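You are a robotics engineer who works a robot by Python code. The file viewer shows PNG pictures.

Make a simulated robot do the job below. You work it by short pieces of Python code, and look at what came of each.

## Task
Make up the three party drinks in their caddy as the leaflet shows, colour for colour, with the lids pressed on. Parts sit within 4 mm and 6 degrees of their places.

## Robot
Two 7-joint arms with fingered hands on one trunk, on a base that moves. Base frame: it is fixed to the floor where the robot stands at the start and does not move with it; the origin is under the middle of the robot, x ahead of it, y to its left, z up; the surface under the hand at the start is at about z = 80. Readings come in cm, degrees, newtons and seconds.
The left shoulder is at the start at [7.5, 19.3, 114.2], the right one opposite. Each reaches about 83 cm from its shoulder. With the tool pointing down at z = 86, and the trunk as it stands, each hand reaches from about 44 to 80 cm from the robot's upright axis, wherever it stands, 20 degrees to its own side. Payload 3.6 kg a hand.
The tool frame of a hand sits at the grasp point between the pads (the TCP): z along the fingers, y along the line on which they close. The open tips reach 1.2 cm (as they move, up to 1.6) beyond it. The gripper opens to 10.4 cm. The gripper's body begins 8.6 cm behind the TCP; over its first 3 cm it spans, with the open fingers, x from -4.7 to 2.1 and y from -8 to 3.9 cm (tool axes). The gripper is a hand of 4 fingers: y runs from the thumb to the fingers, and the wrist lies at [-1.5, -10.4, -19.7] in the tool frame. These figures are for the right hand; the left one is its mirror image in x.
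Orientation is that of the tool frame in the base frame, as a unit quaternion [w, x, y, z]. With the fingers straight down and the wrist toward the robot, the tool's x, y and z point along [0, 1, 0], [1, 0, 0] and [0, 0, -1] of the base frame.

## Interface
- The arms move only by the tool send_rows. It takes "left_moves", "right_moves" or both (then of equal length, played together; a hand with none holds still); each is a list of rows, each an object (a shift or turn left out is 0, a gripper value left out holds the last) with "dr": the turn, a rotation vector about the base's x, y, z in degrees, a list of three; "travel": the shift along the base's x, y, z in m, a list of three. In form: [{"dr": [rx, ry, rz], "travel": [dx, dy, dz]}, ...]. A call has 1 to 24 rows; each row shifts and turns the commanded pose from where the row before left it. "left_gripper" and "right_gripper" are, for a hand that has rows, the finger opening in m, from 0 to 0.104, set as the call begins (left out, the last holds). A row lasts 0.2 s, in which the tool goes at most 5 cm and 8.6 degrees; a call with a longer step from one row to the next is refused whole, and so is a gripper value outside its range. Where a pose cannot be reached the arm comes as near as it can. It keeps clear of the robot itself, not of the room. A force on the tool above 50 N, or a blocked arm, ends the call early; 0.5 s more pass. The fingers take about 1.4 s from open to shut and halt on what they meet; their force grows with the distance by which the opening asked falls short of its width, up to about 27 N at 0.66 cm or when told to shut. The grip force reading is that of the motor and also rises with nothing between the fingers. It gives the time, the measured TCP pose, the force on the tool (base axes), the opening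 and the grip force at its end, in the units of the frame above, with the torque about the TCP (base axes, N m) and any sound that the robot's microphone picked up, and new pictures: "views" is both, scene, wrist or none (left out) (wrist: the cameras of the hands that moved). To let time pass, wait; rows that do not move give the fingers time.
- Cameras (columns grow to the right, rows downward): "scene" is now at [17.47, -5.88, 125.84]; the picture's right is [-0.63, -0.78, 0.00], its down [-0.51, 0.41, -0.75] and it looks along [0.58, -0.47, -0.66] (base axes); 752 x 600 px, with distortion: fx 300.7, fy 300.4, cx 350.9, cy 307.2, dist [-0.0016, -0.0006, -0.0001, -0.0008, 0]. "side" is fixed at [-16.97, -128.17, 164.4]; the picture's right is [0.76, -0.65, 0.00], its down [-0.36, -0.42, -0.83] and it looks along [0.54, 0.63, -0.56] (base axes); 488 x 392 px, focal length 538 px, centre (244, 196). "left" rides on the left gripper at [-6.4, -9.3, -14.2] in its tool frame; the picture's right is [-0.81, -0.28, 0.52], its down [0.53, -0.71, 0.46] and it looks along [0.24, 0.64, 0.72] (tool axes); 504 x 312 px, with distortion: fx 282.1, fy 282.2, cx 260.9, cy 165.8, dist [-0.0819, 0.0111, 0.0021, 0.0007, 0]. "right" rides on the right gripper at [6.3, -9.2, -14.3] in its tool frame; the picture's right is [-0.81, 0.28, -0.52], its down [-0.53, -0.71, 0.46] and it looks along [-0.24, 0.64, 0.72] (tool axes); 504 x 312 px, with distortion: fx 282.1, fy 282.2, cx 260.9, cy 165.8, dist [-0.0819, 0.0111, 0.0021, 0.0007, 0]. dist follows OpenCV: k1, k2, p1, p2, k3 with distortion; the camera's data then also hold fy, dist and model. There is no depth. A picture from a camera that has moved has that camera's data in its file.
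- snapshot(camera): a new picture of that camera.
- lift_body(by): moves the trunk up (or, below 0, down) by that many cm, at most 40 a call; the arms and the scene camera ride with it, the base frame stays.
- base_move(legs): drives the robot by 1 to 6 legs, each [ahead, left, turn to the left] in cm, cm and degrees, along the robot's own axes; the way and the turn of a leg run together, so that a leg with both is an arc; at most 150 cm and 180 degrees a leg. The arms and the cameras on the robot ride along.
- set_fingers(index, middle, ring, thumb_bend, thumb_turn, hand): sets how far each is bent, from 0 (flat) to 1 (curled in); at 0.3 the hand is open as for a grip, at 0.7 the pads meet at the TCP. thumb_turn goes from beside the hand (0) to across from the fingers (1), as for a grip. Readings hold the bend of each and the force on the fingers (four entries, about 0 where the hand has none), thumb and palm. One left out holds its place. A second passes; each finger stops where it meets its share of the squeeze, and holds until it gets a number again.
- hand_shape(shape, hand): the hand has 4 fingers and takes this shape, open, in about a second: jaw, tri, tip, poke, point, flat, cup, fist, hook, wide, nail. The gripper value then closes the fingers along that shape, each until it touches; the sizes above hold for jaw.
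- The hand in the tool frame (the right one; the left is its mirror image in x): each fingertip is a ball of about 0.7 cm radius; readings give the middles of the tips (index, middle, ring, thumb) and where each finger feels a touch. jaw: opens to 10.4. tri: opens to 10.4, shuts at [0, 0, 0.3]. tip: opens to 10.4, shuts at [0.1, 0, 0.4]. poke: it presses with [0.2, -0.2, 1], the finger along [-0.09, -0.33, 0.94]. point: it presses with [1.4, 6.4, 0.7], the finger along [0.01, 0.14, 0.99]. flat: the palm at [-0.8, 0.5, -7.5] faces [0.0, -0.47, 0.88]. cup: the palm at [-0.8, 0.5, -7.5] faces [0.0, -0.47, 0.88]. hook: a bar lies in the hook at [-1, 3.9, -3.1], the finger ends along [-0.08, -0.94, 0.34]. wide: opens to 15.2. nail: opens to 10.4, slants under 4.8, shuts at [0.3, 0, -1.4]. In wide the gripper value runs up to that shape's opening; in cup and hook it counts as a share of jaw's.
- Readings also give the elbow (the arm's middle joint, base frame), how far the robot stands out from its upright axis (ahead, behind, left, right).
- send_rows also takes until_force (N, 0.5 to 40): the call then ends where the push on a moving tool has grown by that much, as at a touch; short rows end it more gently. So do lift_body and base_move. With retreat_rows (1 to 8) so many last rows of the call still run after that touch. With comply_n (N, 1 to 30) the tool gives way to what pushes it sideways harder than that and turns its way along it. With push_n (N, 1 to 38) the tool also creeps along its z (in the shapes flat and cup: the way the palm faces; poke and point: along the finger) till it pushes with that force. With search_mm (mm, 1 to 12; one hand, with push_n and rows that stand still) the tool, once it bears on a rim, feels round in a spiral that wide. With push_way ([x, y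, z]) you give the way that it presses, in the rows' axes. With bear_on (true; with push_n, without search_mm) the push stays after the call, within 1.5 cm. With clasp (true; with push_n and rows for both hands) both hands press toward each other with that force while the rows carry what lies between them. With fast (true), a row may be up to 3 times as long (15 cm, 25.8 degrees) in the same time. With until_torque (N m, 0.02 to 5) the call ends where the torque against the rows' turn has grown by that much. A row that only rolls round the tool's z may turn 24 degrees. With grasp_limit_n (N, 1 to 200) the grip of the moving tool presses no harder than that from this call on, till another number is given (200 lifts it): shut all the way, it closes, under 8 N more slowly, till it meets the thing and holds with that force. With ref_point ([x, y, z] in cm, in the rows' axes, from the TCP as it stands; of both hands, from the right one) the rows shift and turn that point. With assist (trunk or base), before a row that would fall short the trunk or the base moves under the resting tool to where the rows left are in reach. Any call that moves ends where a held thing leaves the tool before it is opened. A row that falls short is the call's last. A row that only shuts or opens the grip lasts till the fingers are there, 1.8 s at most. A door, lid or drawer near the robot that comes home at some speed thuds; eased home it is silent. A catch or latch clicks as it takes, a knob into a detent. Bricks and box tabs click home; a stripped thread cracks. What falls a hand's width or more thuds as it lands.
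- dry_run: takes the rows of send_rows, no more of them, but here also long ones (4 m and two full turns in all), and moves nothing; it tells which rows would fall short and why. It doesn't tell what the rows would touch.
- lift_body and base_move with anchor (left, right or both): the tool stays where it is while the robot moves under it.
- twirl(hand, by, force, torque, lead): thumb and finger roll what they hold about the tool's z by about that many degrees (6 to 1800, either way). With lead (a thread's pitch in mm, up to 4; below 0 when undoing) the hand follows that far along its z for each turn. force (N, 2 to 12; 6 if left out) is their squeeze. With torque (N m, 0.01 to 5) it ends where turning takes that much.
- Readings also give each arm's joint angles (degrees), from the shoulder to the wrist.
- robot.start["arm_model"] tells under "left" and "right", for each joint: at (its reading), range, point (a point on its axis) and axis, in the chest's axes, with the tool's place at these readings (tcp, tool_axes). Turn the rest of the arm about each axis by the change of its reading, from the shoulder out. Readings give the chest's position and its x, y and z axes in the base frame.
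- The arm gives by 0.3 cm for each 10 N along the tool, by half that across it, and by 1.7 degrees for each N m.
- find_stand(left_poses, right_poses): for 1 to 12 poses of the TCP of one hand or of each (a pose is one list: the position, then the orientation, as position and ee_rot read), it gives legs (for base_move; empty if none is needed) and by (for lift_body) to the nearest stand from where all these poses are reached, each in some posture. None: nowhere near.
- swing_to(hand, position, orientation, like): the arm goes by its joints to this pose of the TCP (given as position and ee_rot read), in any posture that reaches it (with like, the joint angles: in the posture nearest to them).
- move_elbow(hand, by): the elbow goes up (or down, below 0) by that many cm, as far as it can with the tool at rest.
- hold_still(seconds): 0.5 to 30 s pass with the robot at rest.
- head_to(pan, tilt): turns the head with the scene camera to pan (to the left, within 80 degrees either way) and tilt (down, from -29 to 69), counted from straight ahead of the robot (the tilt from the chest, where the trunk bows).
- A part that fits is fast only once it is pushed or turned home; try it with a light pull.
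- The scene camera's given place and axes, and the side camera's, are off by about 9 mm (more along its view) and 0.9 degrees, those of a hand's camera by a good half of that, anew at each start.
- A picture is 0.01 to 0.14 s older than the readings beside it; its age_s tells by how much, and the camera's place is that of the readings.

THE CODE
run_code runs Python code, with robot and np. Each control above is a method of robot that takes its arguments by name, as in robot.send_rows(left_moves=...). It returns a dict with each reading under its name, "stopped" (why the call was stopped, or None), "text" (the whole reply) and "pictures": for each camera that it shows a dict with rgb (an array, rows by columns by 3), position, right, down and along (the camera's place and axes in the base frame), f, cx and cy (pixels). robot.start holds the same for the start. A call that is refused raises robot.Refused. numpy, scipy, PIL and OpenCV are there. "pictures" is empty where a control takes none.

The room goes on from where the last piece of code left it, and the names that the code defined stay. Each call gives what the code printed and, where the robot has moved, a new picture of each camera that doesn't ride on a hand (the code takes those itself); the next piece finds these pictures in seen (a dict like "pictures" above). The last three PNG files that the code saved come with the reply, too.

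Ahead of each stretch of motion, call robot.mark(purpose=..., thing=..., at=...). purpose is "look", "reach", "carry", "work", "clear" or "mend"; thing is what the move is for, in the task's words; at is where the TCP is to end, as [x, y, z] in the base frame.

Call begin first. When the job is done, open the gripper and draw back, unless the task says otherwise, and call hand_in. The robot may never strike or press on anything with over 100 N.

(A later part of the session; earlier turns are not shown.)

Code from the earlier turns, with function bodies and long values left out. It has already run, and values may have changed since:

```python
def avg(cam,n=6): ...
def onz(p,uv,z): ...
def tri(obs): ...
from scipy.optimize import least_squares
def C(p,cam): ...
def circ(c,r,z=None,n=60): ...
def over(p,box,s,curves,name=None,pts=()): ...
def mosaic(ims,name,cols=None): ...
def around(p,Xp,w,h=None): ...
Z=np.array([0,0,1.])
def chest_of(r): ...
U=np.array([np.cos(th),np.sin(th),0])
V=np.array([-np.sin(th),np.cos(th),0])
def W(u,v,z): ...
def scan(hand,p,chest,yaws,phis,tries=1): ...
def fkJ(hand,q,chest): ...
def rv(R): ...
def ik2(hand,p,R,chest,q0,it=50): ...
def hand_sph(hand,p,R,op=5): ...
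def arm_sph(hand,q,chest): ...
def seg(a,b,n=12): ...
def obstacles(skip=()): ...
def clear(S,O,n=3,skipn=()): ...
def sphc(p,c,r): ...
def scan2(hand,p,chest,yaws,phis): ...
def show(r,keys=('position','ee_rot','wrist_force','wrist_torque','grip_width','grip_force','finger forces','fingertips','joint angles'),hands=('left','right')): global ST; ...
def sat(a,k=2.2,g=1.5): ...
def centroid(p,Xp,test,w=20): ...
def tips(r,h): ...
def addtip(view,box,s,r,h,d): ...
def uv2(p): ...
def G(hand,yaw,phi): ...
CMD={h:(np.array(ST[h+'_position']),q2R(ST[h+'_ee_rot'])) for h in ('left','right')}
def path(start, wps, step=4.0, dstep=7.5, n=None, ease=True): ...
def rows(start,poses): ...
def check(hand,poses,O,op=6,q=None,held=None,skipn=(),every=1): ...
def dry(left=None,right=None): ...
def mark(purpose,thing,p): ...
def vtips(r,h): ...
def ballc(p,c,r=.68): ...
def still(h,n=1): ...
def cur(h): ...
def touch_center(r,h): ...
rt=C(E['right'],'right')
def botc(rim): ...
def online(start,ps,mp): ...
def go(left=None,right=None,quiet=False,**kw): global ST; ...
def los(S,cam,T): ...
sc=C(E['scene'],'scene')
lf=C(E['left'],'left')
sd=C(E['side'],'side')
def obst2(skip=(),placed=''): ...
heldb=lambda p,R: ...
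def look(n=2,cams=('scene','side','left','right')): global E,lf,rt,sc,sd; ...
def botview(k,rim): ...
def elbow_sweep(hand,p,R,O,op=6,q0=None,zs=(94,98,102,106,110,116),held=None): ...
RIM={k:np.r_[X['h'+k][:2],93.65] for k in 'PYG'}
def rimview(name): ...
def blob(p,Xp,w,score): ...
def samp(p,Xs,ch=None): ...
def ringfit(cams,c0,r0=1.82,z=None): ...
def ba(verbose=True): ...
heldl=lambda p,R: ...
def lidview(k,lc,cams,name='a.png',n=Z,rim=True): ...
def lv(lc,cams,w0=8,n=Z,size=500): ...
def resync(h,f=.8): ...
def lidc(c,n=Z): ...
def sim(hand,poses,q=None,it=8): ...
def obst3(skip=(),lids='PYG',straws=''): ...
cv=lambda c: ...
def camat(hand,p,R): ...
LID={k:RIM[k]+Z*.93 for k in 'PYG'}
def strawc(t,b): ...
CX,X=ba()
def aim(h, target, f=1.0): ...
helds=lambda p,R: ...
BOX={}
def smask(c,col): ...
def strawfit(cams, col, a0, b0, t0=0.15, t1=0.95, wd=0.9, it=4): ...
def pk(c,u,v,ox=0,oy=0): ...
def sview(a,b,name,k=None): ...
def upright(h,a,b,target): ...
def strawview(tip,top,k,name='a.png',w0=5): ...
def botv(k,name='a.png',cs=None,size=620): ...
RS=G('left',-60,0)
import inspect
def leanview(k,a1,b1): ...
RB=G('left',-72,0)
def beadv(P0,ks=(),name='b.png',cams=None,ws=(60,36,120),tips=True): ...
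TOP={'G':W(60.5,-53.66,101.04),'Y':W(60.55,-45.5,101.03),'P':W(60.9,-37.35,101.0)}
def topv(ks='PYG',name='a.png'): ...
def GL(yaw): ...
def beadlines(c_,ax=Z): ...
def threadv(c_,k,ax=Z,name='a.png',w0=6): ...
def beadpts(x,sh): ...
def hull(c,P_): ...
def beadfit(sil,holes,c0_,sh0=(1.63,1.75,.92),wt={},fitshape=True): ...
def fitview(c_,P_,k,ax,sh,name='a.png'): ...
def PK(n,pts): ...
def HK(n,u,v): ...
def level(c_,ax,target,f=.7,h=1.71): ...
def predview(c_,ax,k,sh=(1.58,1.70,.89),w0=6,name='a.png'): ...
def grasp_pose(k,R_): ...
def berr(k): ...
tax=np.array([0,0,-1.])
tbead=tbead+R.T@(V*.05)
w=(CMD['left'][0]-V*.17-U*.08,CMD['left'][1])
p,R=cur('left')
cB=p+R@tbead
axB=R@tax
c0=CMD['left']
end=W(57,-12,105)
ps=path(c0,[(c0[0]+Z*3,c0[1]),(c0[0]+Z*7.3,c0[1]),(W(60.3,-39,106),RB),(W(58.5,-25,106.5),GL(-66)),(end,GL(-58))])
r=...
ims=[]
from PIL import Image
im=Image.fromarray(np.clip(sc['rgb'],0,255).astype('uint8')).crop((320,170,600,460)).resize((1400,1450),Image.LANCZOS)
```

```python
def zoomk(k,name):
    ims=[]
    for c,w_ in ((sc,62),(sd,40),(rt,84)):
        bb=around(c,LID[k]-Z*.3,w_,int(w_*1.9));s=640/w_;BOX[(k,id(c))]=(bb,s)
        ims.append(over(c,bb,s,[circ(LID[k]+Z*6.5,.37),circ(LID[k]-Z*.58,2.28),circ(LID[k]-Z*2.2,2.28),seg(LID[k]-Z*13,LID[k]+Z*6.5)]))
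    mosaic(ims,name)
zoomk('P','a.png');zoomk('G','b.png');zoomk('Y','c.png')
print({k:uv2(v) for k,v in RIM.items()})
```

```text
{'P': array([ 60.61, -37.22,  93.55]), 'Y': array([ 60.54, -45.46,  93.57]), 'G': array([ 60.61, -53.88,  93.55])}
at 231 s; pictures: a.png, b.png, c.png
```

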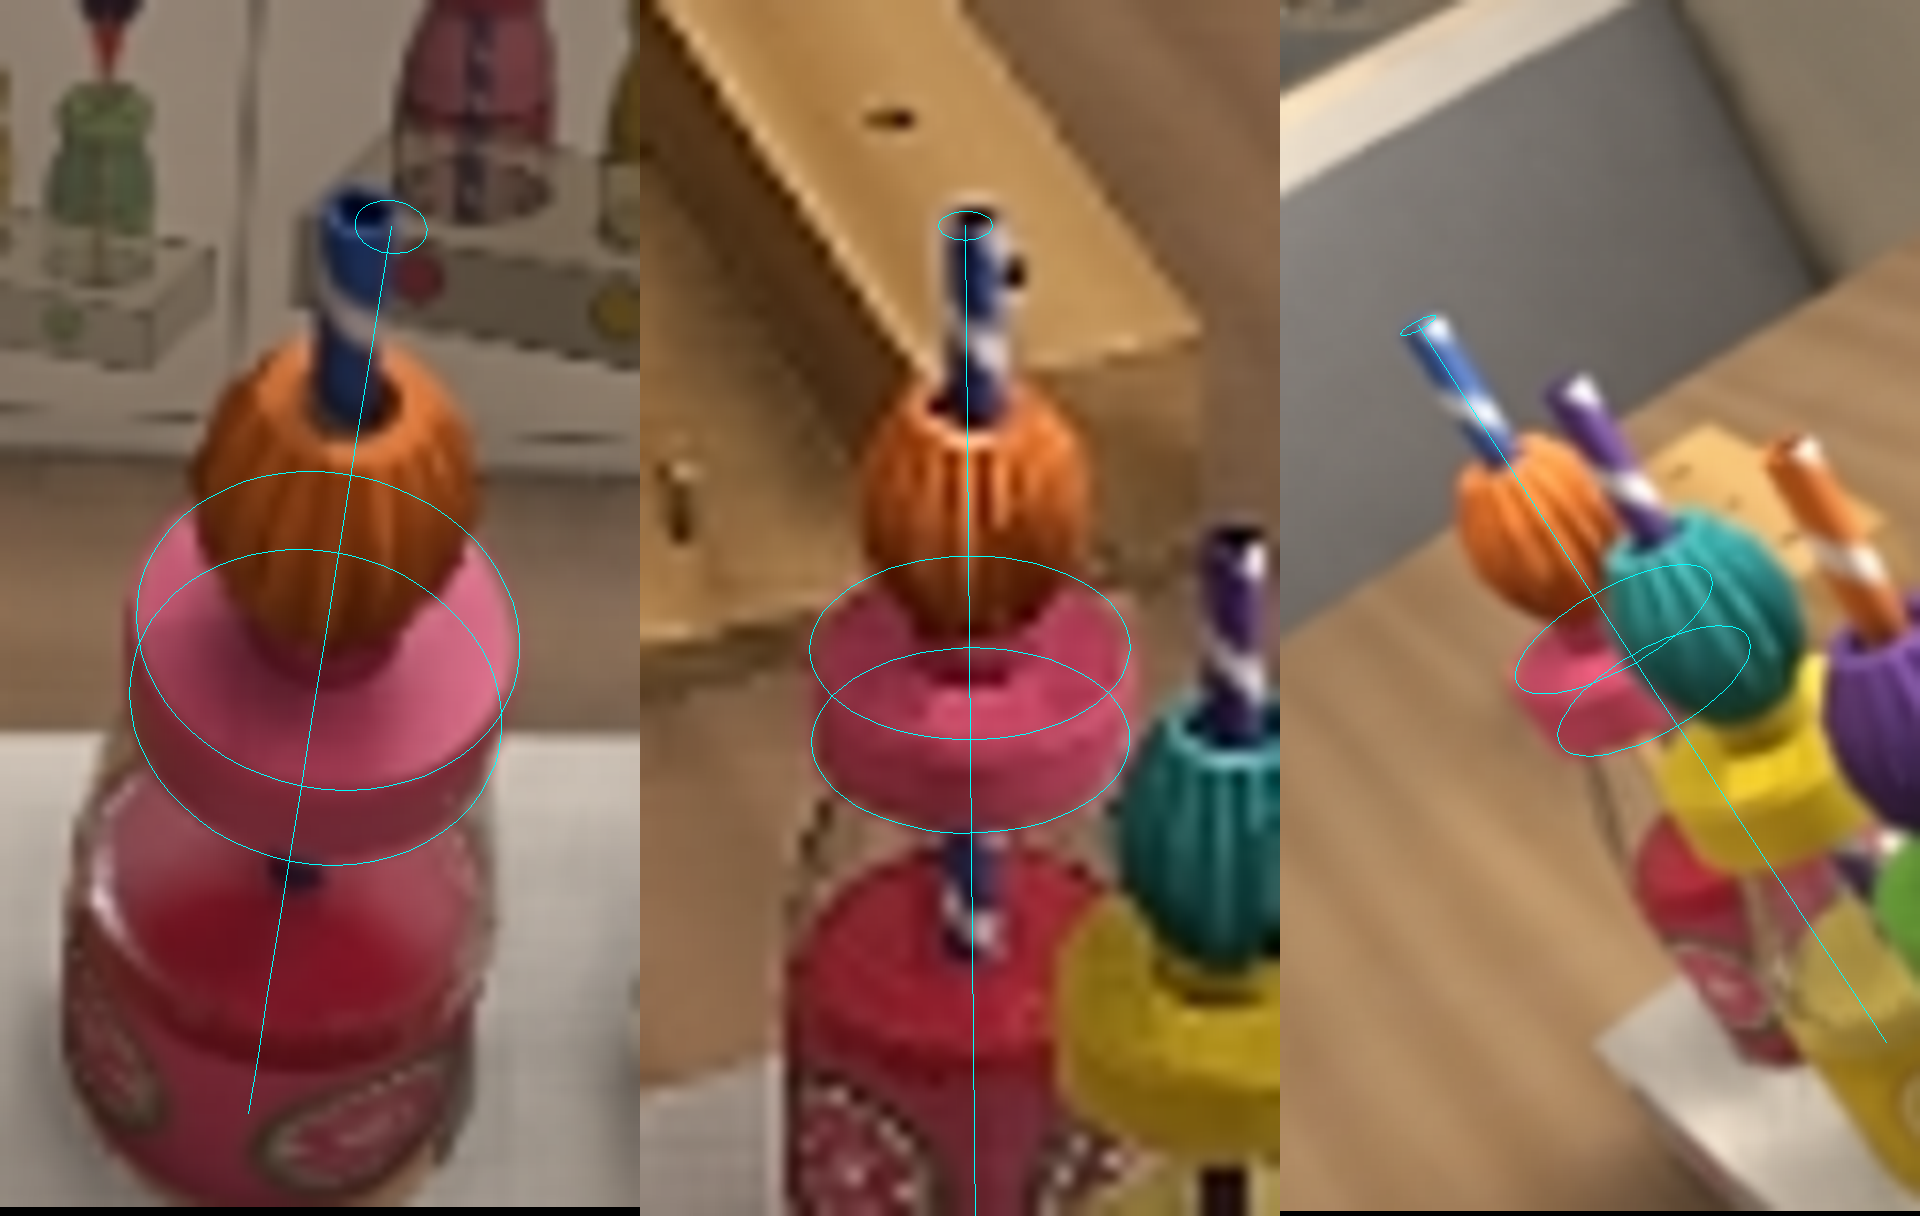

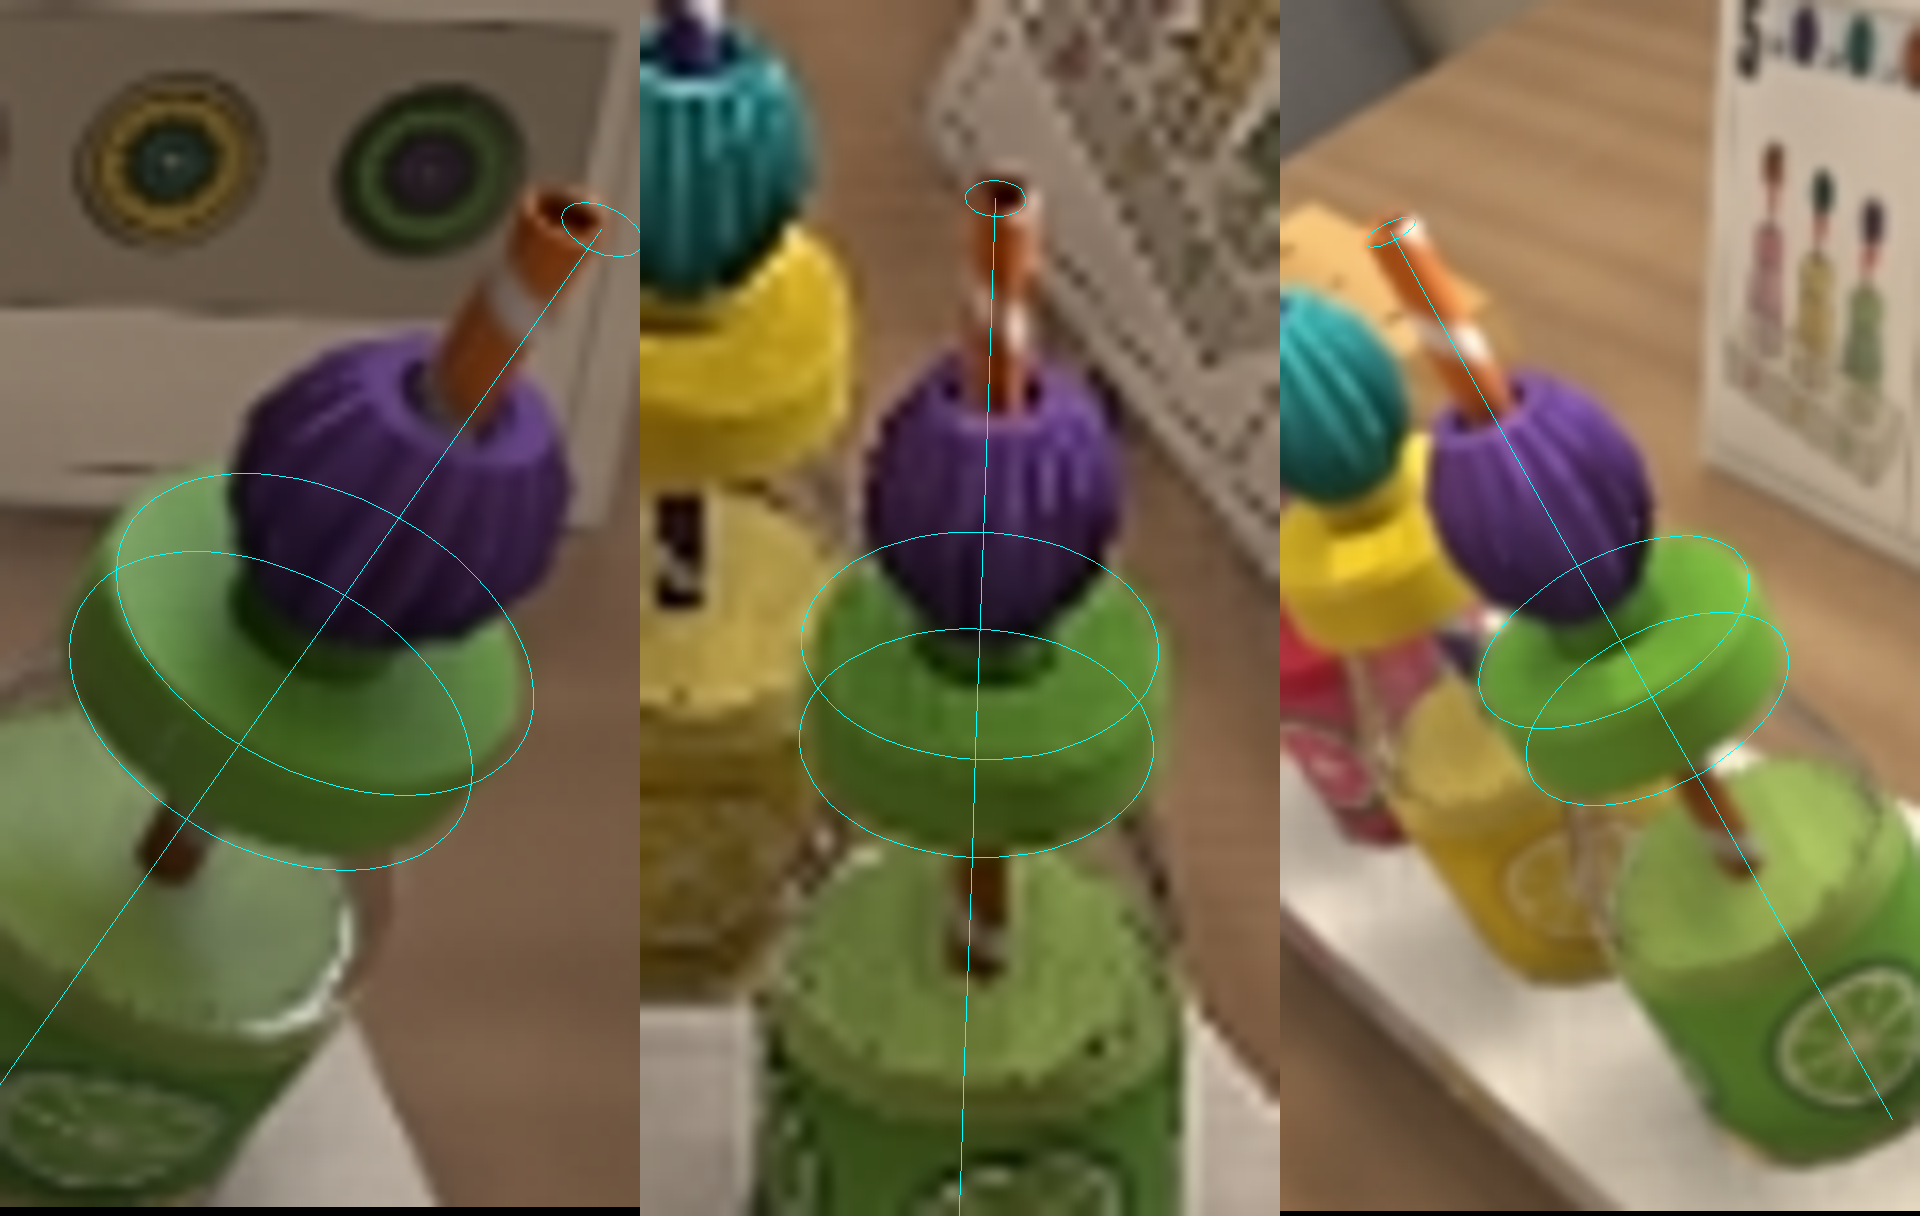

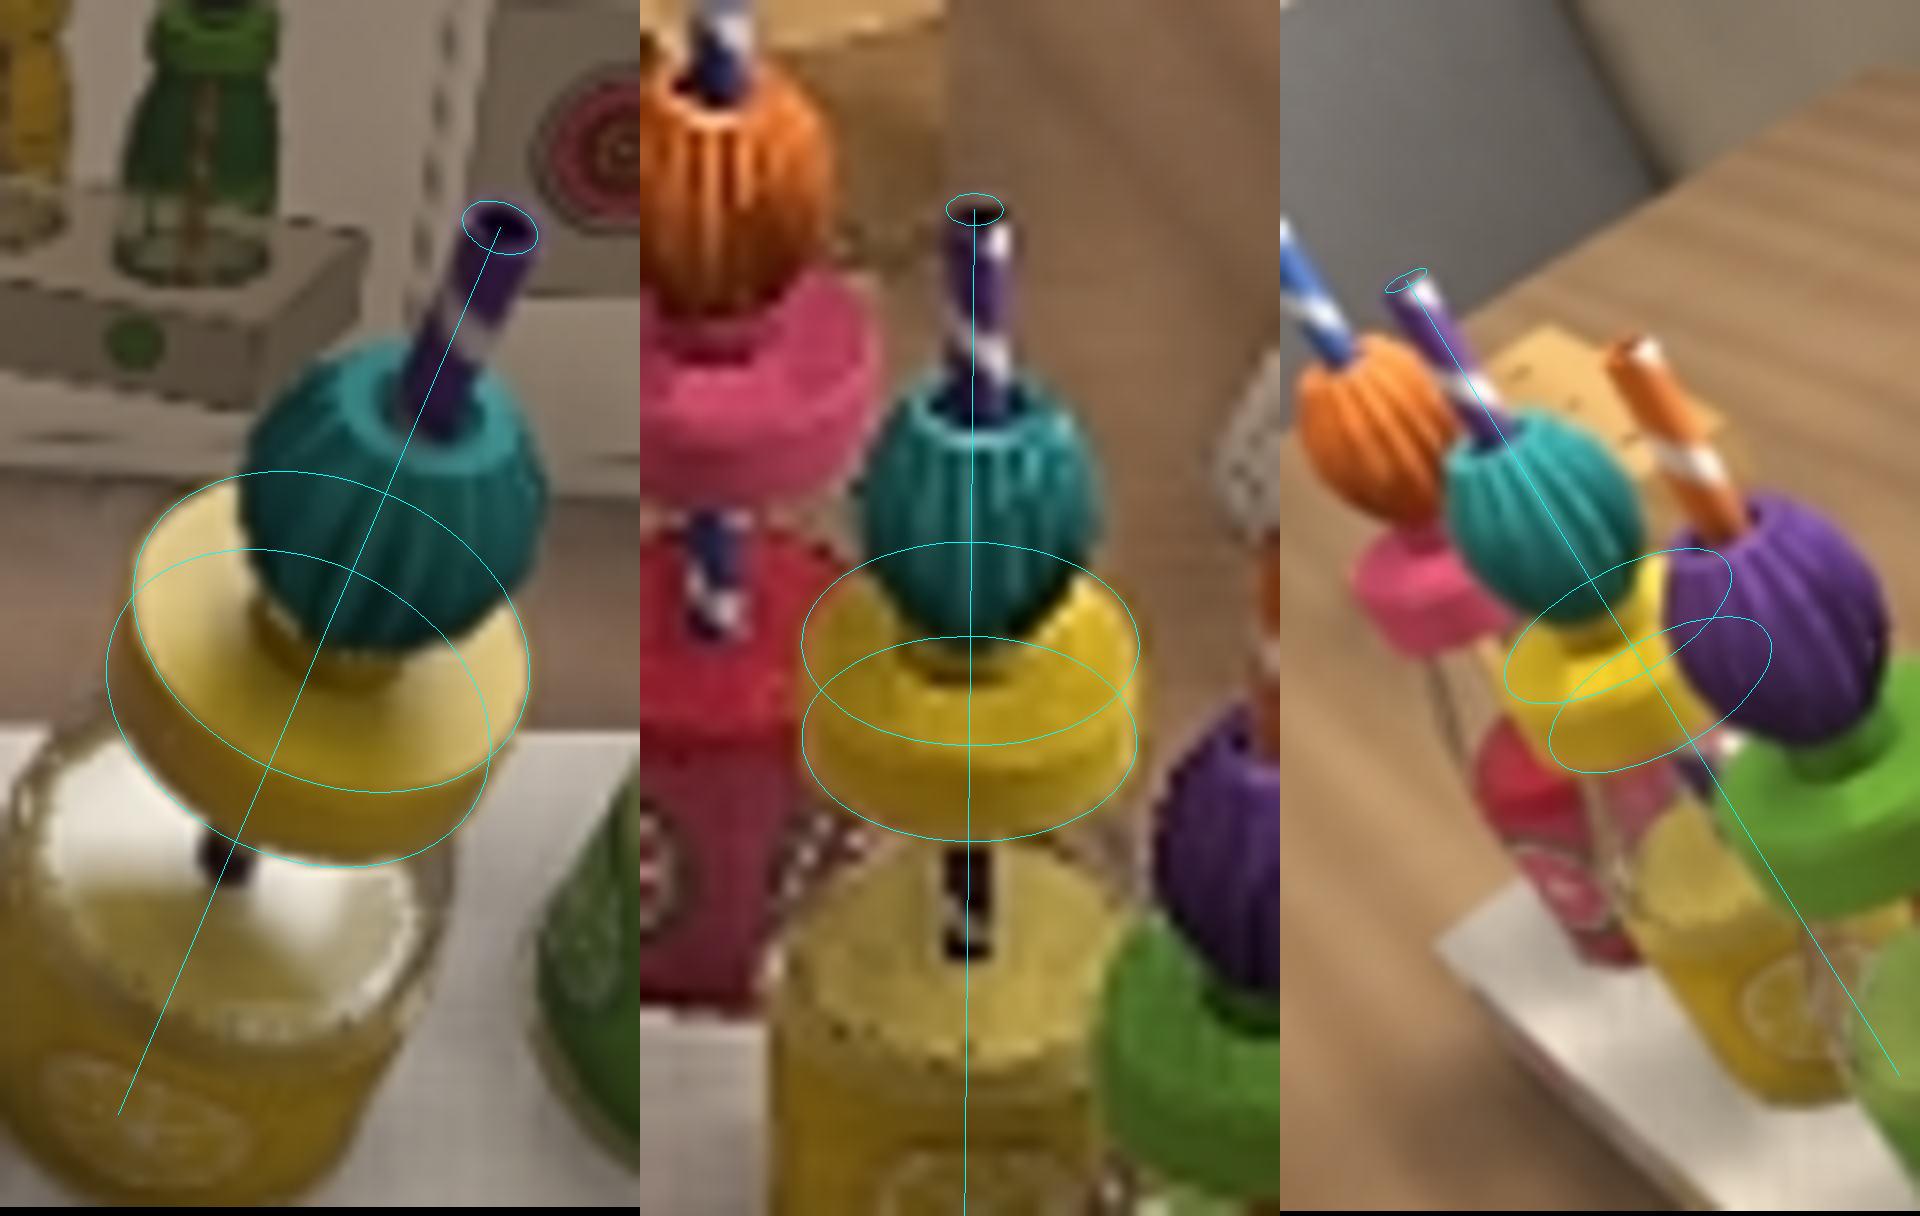

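```python
from PIL import Image
Image.fromarray(np.clip(lf['rgb'],0,255).astype('uint8')).resize((1512,936),Image.LANCZOS).save('c.png')
def liqv(k,name,cs=[]):
    ims=[]
    for c,w_ in ((sc,56),(sd,36),(rt,70)):
        bb=around(c,np.r_[LID[k][:2],87.5],w_,int(w_*1.35));s=640/w_;BOX[(k,id(c))]=(bb,s)
        ims.append(over(c,bb,s,cs))
    return ims
mosaic(liqv('P','',[circ(np.r_[LID['P'][:2],88.3],2.55),circ(np.r_[LID['P'][:2],88.3],.37),circ(np.r_[LID['P'][:2],83.0],2.8)]),'a.png')
mosaic(liqv('G','',[circ(np.r_[LID['G'][:2],88.3],2.55),circ(np.r_[LID['G'][:2],88.3],.37),circ(np.r_[LID['G'][:2],83.0],2.8)]),'b.png')
```

```text
at 231 s; pictures: c.png, a.png, b.png
```

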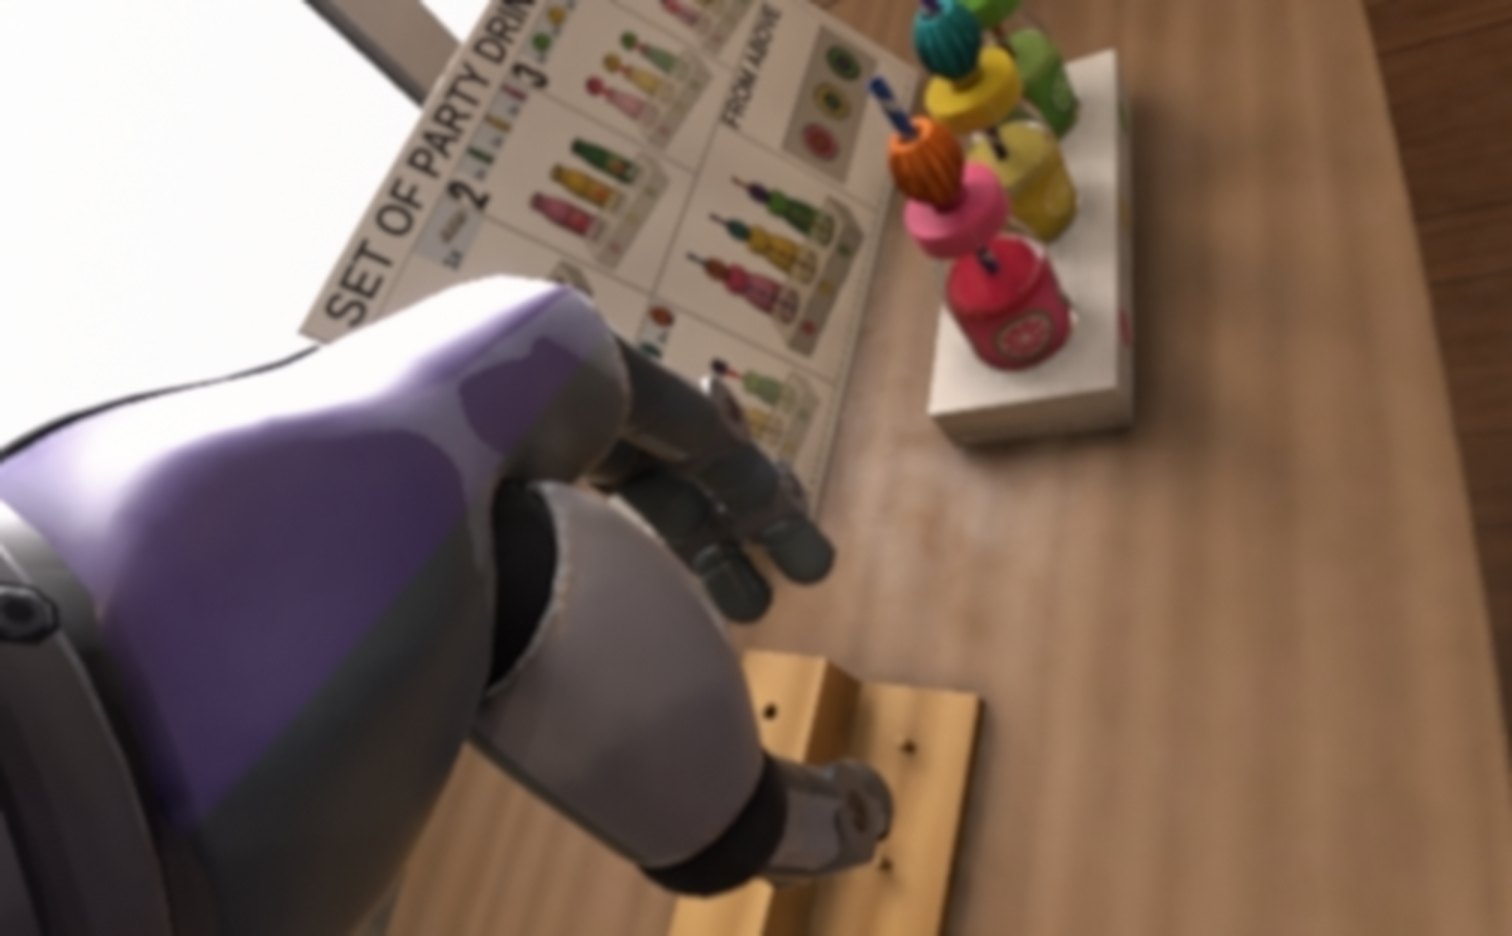

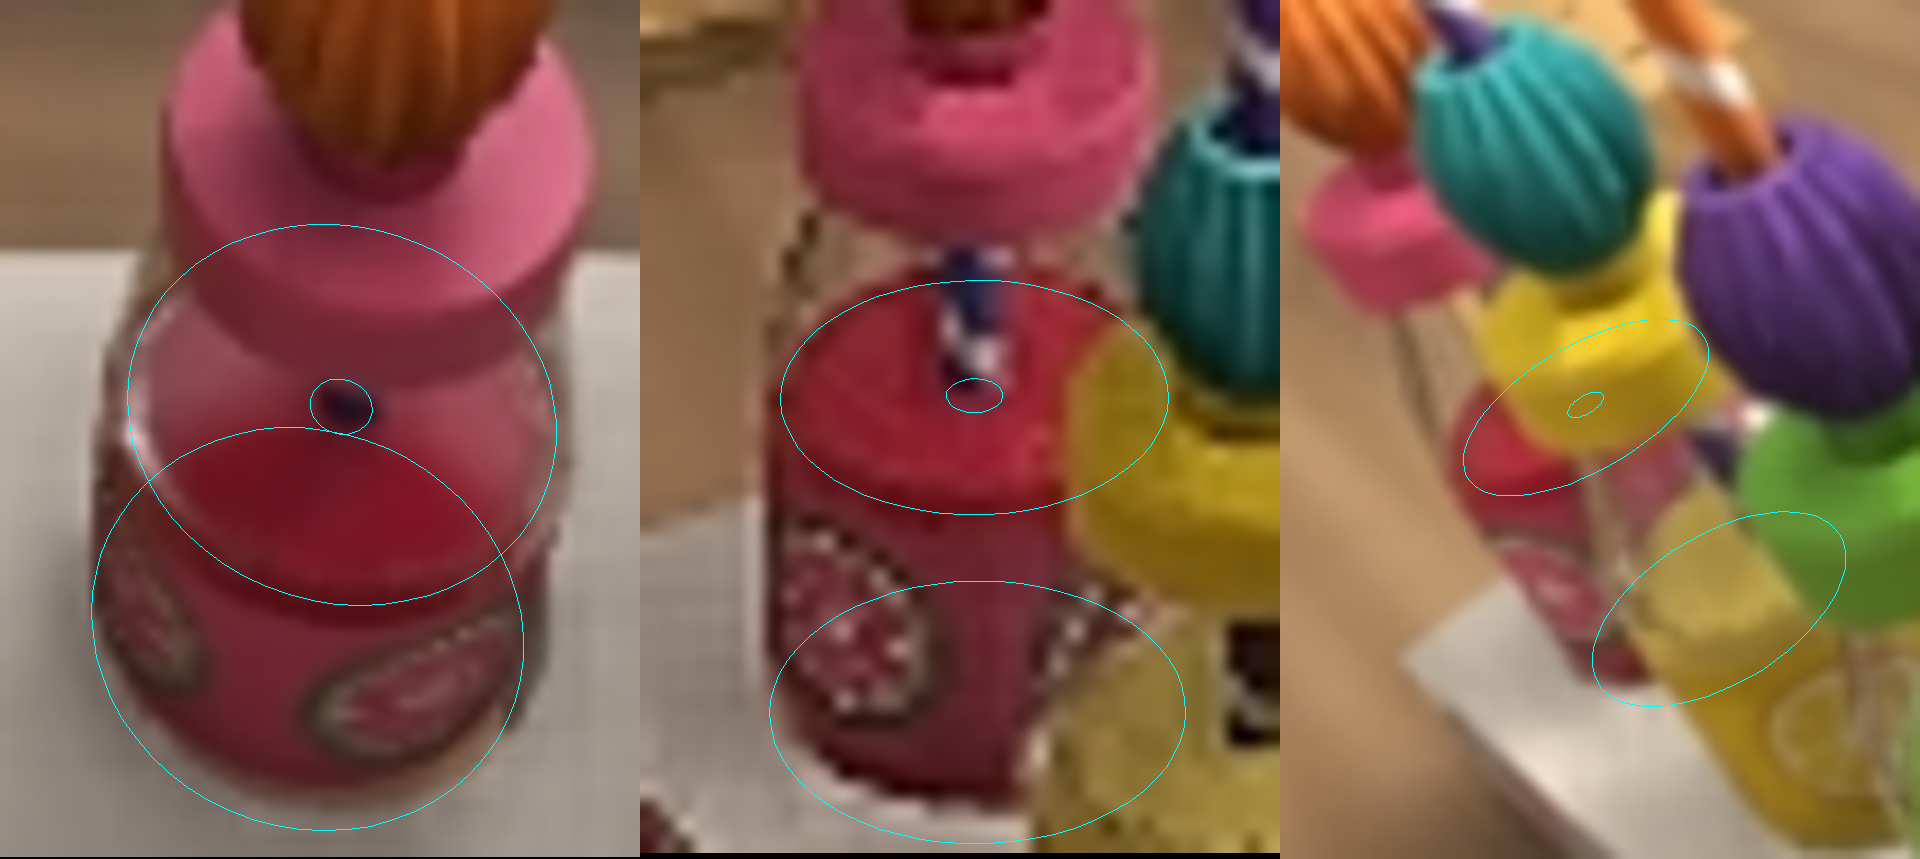

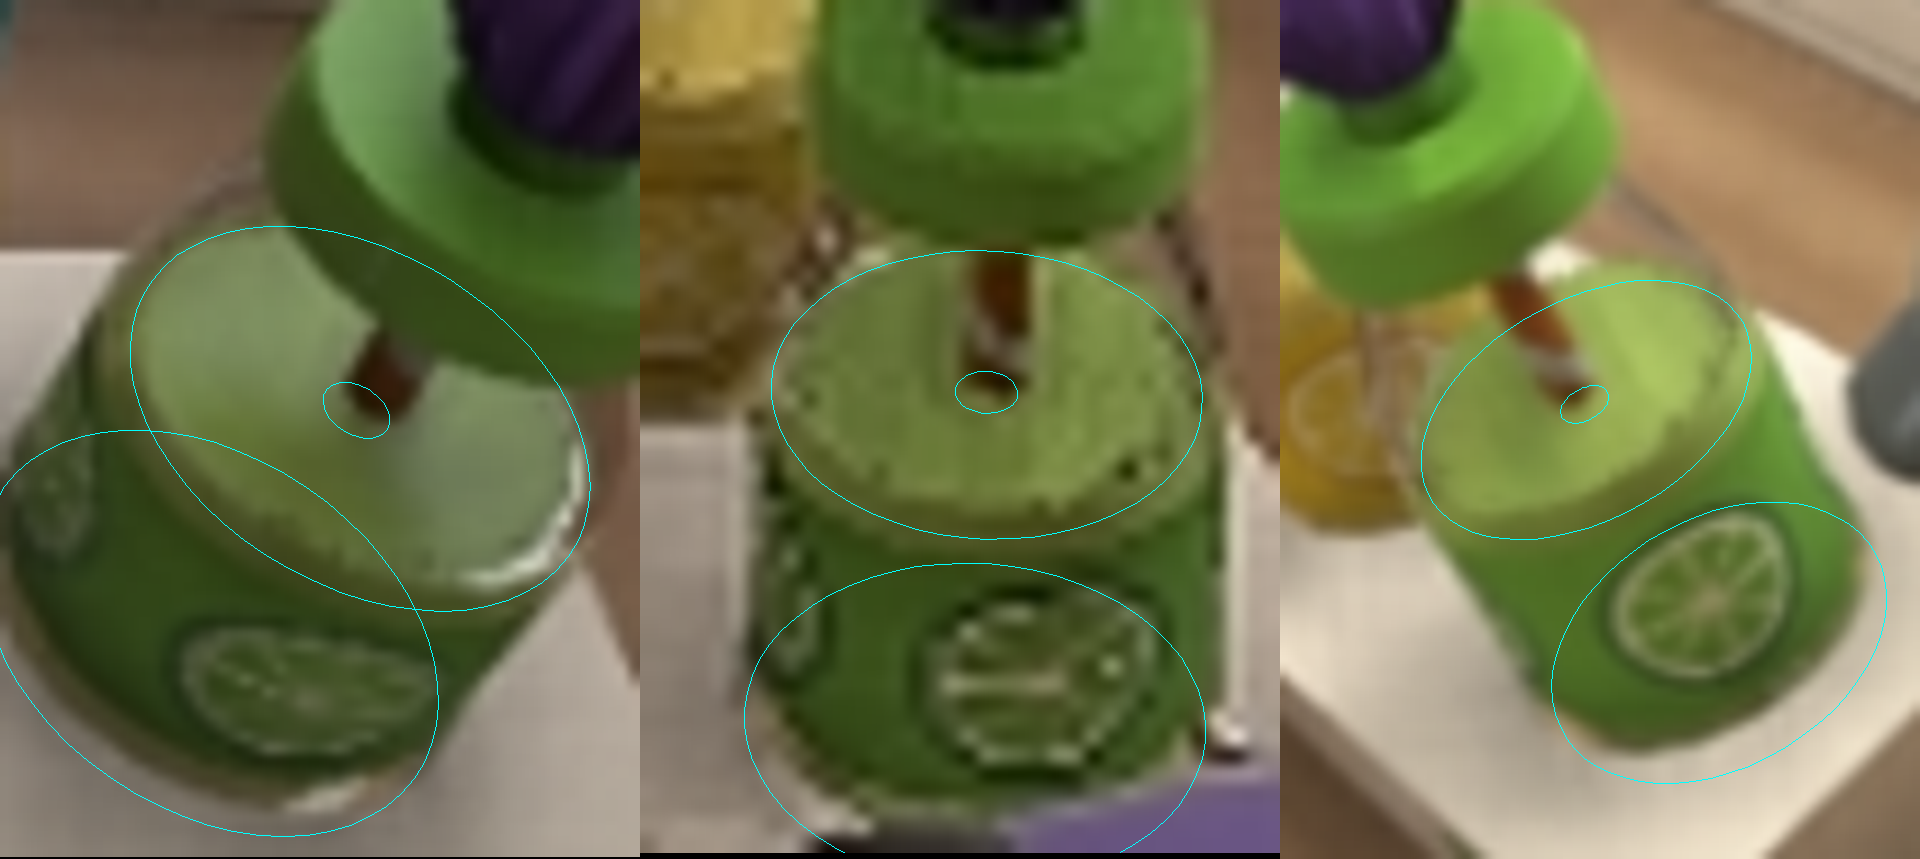

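```python
print({k:uv2(v).tolist() for k,v in X.items() if np.shape(v)==(3,)})
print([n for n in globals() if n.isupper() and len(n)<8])
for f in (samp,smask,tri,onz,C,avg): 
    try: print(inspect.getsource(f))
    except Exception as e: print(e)
```

```text
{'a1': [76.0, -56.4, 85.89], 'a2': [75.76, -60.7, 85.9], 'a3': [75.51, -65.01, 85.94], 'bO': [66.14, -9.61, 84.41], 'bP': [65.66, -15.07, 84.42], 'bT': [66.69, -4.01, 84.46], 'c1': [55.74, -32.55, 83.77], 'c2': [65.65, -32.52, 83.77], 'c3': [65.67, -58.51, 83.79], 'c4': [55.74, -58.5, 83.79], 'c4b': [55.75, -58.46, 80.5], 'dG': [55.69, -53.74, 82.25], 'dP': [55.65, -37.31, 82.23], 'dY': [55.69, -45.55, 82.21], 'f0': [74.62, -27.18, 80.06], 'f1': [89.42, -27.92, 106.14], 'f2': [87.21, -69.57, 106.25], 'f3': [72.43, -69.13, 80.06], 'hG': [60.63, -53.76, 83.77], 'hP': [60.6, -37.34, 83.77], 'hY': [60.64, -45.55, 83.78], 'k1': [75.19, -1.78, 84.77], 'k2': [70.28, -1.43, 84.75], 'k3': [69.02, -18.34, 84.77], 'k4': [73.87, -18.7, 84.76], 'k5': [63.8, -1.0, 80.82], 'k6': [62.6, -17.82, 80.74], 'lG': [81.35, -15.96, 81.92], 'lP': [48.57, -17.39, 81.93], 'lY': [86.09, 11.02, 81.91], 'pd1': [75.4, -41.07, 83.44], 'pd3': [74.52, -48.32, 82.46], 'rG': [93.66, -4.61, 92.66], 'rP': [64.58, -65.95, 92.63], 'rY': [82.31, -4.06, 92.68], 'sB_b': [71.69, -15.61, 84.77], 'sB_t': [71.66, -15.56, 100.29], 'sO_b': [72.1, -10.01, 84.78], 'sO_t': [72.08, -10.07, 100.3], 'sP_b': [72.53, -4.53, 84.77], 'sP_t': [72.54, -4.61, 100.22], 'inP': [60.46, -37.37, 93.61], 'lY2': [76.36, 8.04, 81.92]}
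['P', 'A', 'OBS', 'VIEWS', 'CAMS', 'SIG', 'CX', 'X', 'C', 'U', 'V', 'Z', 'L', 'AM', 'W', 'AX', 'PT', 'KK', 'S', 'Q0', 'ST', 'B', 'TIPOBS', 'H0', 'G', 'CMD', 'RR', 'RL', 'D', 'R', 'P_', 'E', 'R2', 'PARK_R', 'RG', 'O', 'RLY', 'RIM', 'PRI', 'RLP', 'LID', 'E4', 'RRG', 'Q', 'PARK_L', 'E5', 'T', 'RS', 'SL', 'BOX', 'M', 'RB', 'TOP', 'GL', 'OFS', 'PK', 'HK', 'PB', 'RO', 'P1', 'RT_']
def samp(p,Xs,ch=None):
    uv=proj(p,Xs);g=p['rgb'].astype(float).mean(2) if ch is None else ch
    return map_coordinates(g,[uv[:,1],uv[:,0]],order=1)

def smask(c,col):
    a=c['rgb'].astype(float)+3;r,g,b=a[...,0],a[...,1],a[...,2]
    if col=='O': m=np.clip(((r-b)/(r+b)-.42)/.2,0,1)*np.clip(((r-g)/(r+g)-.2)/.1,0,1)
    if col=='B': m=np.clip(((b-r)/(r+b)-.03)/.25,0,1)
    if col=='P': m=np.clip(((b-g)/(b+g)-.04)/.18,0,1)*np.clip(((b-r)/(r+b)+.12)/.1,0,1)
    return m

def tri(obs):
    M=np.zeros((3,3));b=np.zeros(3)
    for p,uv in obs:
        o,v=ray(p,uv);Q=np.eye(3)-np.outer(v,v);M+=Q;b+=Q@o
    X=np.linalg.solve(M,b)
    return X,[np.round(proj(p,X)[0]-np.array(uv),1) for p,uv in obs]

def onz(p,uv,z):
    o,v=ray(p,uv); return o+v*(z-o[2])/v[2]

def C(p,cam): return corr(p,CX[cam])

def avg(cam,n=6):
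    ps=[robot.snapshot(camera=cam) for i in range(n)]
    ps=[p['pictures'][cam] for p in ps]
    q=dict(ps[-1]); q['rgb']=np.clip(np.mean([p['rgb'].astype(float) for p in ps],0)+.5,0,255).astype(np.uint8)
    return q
at 231 s; pictures: none, as the robot has not moved
```

```python
def zpk(k,i,u,v):
    c,w_=((sc,62),(sd,40),(rt,84))[i];bb=around(c,LID[k]-Z*.3,w_,int(w_*1.9));s=640/w_
    return (c,np.array([bb[0]+(u-640*i)/s-.5,bb[1]+v/s-.5]))
def lpk(k,i,u,v):
    c,w_=((sc,56),(sd,36),(rt,70))[i];bb=around(c,np.r_[LID[k][:2],87.5],w_,int(w_*1.35));s=640/w_
    return (c,np.array([bb[0]+(u-640*i)/s-.5,bb[1]+v/s-.5]))
TP={'P':[zpk('P',0,360,210),zpk('P',1,975,217),zpk('P',2,1425,320)],'G':[zpk('G',0,562,214),zpk('G',1,1002,193),zpk('G',2,1395,228)],'Y':[zpk('Y',0,502,230),zpk('Y',1,978,214),zpk('Y',2,1409,287)]}
EN={'P':[lpk('P',0,352,400),lpk('P',1,973,378)],'G':[lpk('G',0,381,394),lpk('G',1,994,374),lpk('G',2,1575,392)]}
for k in 'PG':
    t_,e1=tri(TP[k]);n_,e2=tri(EN[k]);ft=n_+(n_-t_)*(n_[2]-81.45)/(t_[2]-n_[2])
    print(k,'top',uv2(t_),e1,'entry',uv2(n_),e2,'foot',uv2(ft),'lid',uv2(LID[k]),'hole',uv2(X['h'+k]));TOP[k]=t_
print(uv2(tri(TP['Y'])[0]))
# liquid centres from the scene picture
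for k,pts in (('P',[(150,350),(146,420),(182,500),(260,563),(350,586),(440,571),(510,520),(538,450),(535,385)]),('G',[(144,355),(162,270),(200,470),(300,545),(420,580),(520,575),(568,510),(574,440)])):
    Q_=np.array([onz(sc,lpk(k,0,u,v)[1],88.65) for u,v in pts])@np.array([U,V,Z]).T
    s=least_squares(lambda x:np.hypot(Q_[:,0]-x[0],Q_[:,1]-x[1])-x[2],[60.6,Q_[:,1].mean(),2.4]);print(k,'liquid',np.round(s.x,2),np.round(s.fun,2),'entry',uv2(onz(sc,EN[k][0][1],88.65)))
```

```text
P top [ 60.93 -36.93 100.99] [array([0.1, 0.2]), array([-0.1, -0.1]), array([ 0.2, -0. ])] entry [ 60.58 -37.3   88.66] [array([ 0. , -0.2]), array([-0.1,  0.1])] foot [ 60.38 -37.51  81.45] lid [ 60.68 -37.2   94.54] hole [ 60.6  -37.34  83.77]
G top [ 60.81 -53.55 100.95] [array([0.2, 0.6]), array([-0.1, -0.2]), array([ 0.4, -0.2])] entry [ 60.56 -53.94  88.7 ] [array([0.1, 0.1]), array([-0.2,  0. ]), array([ 0.2, -0.2])] foot [ 60.42 -54.17  81.45] lid [ 60.6  -53.8   94.54] hole [ 60.63 -53.76  83.77]
[ 60.58 -45.48 100.97]
P liquid [ 60.51 -37.17   2.34] [ 0.01  0.   -0.01 -0.   -0.    0.    0.02 -0.01 -0.01] entry [ 60.56 -37.3   88.65]
G liquid [ 60.6  -53.69   2.4 ] [-0.01  0.02  0.01 -0.03 -0.03  0.09 -0.02 -0.03] entry [ 60.61 -53.96  88.65]
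at 231 s; pictures: none, as the robot has not moved
```

```python
tp=np.array([-.12,-.2,0])
def pinch_pose(k,R_): return (TOP[k]-(TOP[k]-LID[k])*.15)*[1,1,0]+Z*100.25-R_@tp
gp=pinch_pose('G',RS)
mark('mend','orange straw',gp)
r=robot.hand_shape(shape='tip',hand='left');ST=r
c0=CMD['left']
ps=path(c0,[(W(59,-30,106),RS),(gp+Z*5+V*7,RS),(gp+Z*3,RS)])
r=go(left=ps,left_gripper=.026)
t=aim('left',gp,.5)
r=go(left=[(t+Z*z,RS) for z in (2.1,1.2,.5,.15,0)],until_force=1.5)
look(3)
def pinchv(k,name='a.png'):
    p,R=cur('left');c_=p+R@(tp+[0,0,.33]);ims=[]
    tips=[p+R@np.array(ST['left_fingertips'][i]) for i in (0,3)]
    for c in (sc,sd,lf,rt):
        d=np.linalg.norm(c_-np.array(c['position']));w=int(round(7*c['f']/d));bb=around(c,c_,w)
        ims.append(over(c,bb,600/w,[circ(c_,.37),seg(*tips),circ(TOP[k],.37)]))
    mosaic(ims,name,2);print('pinch centre',uv2(c_),'top',uv2(TOP[k]))
pinchv('G')
```

```text
left t 234.8 at [ 61.16 -53.81 103.04] off plan [ 0.18 -0.11 -0.21] deg [-0.2 -0.1 -0. ] F [-0.21 -0.37  0.3 ] w 2.8 ff [0.1, 0.0, 0.0, 0.1, 0.0, 0.0]
   tips [[0.05, 1.95, 0.38], [0.89, -0.33, -4.7], [2.48, -0.76, -5.45], [-0.02, -1.97, 0.33]] touch None q [141.2, 1.1, -95.8, 96.6, 86.6, -52.5, 42.0] elb [ 55.3 -15.3 125.6]
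left t 236.4 at [ 60.86 -53.71 100.54] off plan [-0.04 -0.06  0.19] deg [-0.3 -0.2  0.1] F [-1.06  0.85  0.1 ] w 2.8 ff [0.0, 0.0, 0.0, 0.0, 0.0, 0.0]
   tips [[0.05, 1.95, 0.38], [0.89, -0.33, -4.7], [2.48, -0.76, -5.45], [-0.02, -1.97, 0.33]] touch None q [140.7, 1.0, -98.7, 98.7, 83.3, -49.9, 45.3] elb [ 55.9 -15.4 124.6]
pinch centre [ 60.65 -53.6  100.21] top [ 60.81 -53.55 100.95]
at 236 s; pictures: scene, side, a.png
```

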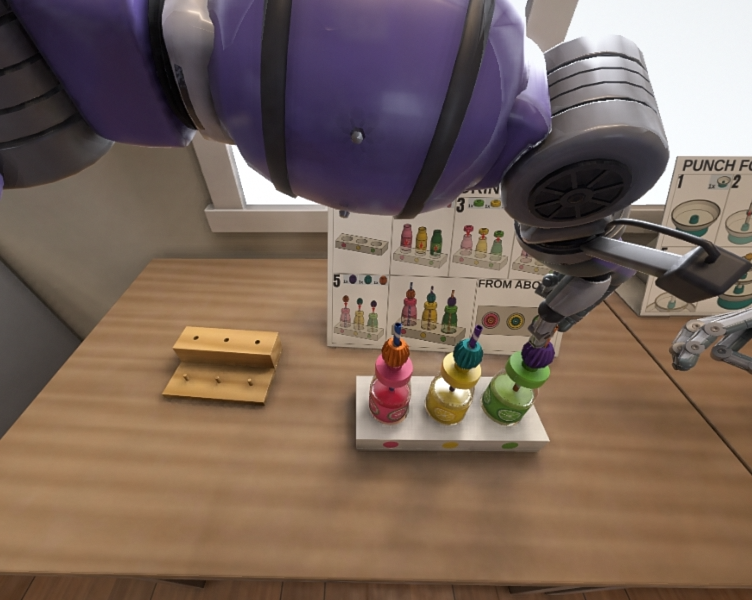

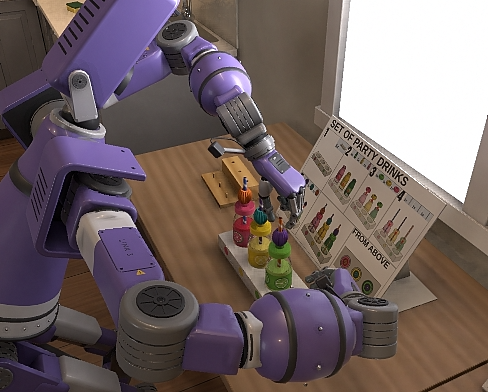

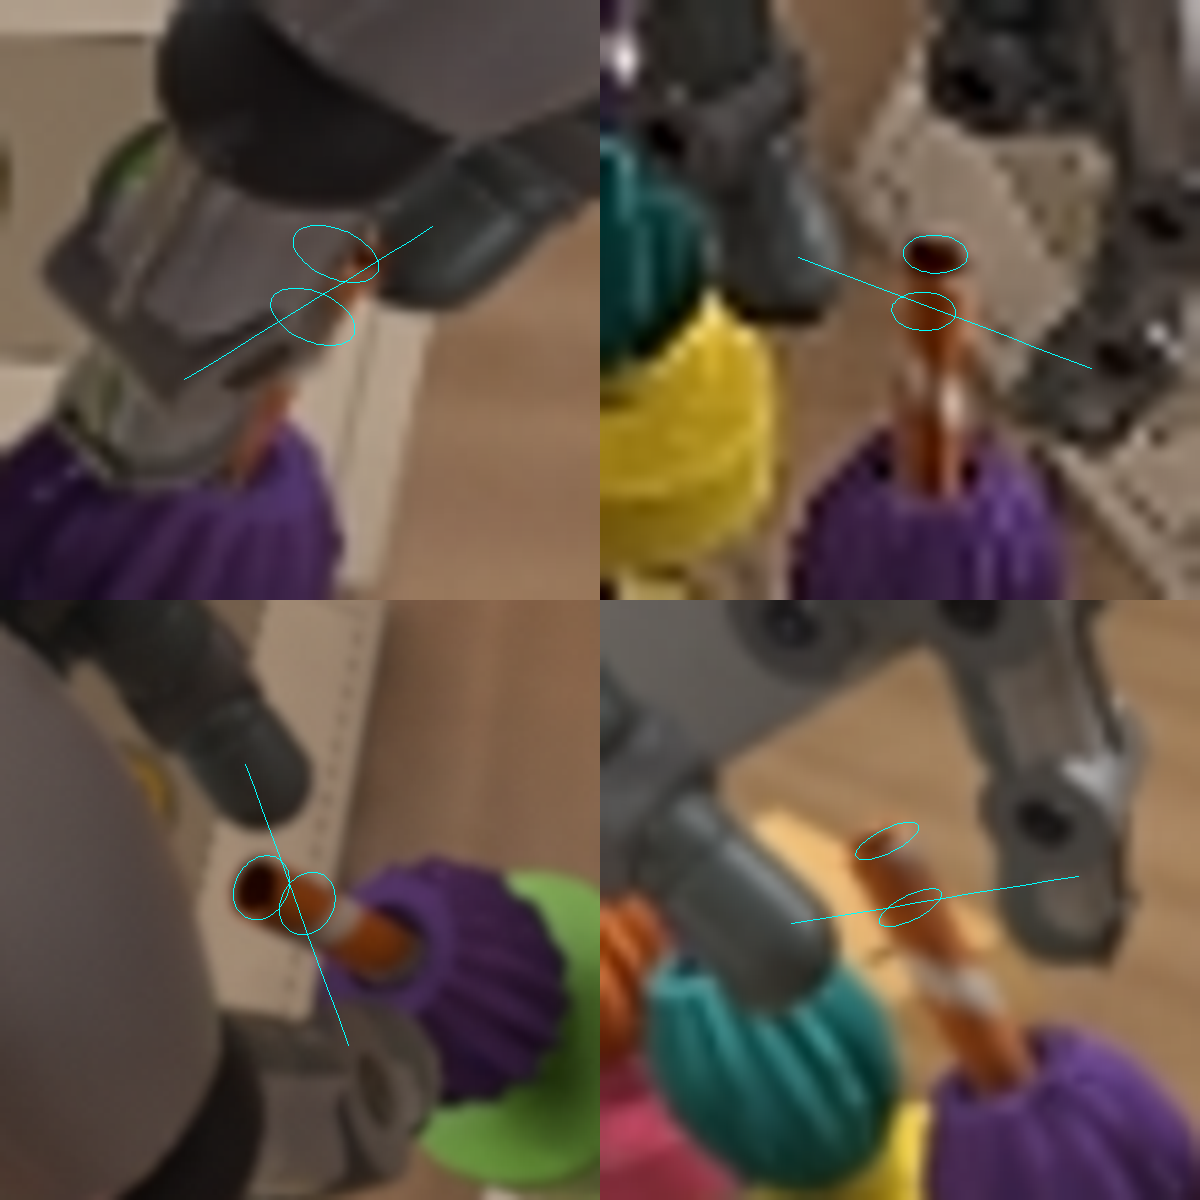

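```python
r=go(left=still('left',3),left_gripper=0.0,grasp_limit_n=4)
def entryv(k,name='b.png'):
    ims=[];ax_=AXIS[k]
    for c,w_ in ((sc,50),(sd,32),(rt,70)):
        bb=around(c,np.r_[ax_[:2],94.2],w_,int(w_*2.2));s=600/w_;BOX[id(c)]=(bb,s)
        f=lambda z:np.r_[ax_[:2],z]
        ims.append(over(c,bb,s,[circ(f(88.65),2.38),circ(f(88.65),.37),circ(f(93.96),2.3),circ(f(97.96),.37),circ(f(101),.37)]))
    mosaic(ims,name)
AXIS={'G':W(60.62,-53.73,0),'P':W(60.6,-37.2,0)}
look(4);entryv('G')
```

```text
left t 238.5 at [ 60.86 -53.72 100.53] off plan [-0.03 -0.07  0.18] deg [-0.3 -0.  -0. ] F [ 0.07 -0.24  0.14] w 0.37 ff [3.5, 0.0, 0.0, 0.0, 3.5, 0.1]
   tips [[-0.13, 0.81, 0.41], [0.9, -0.37, -5.3], [2.42, -0.57, -6.1], [0.04, -1.04, 0.26]] touch [[0.01, 0.32, 0.4], None, None, [0.1, -0.55, 0.25]] q [140.6, 1.0, -98.7, 98.7, 83.3, -49.9, 45.3] elb [ 55.9 -15.4 124.6]
at 239 s; pictures: scene, side, b.png
```

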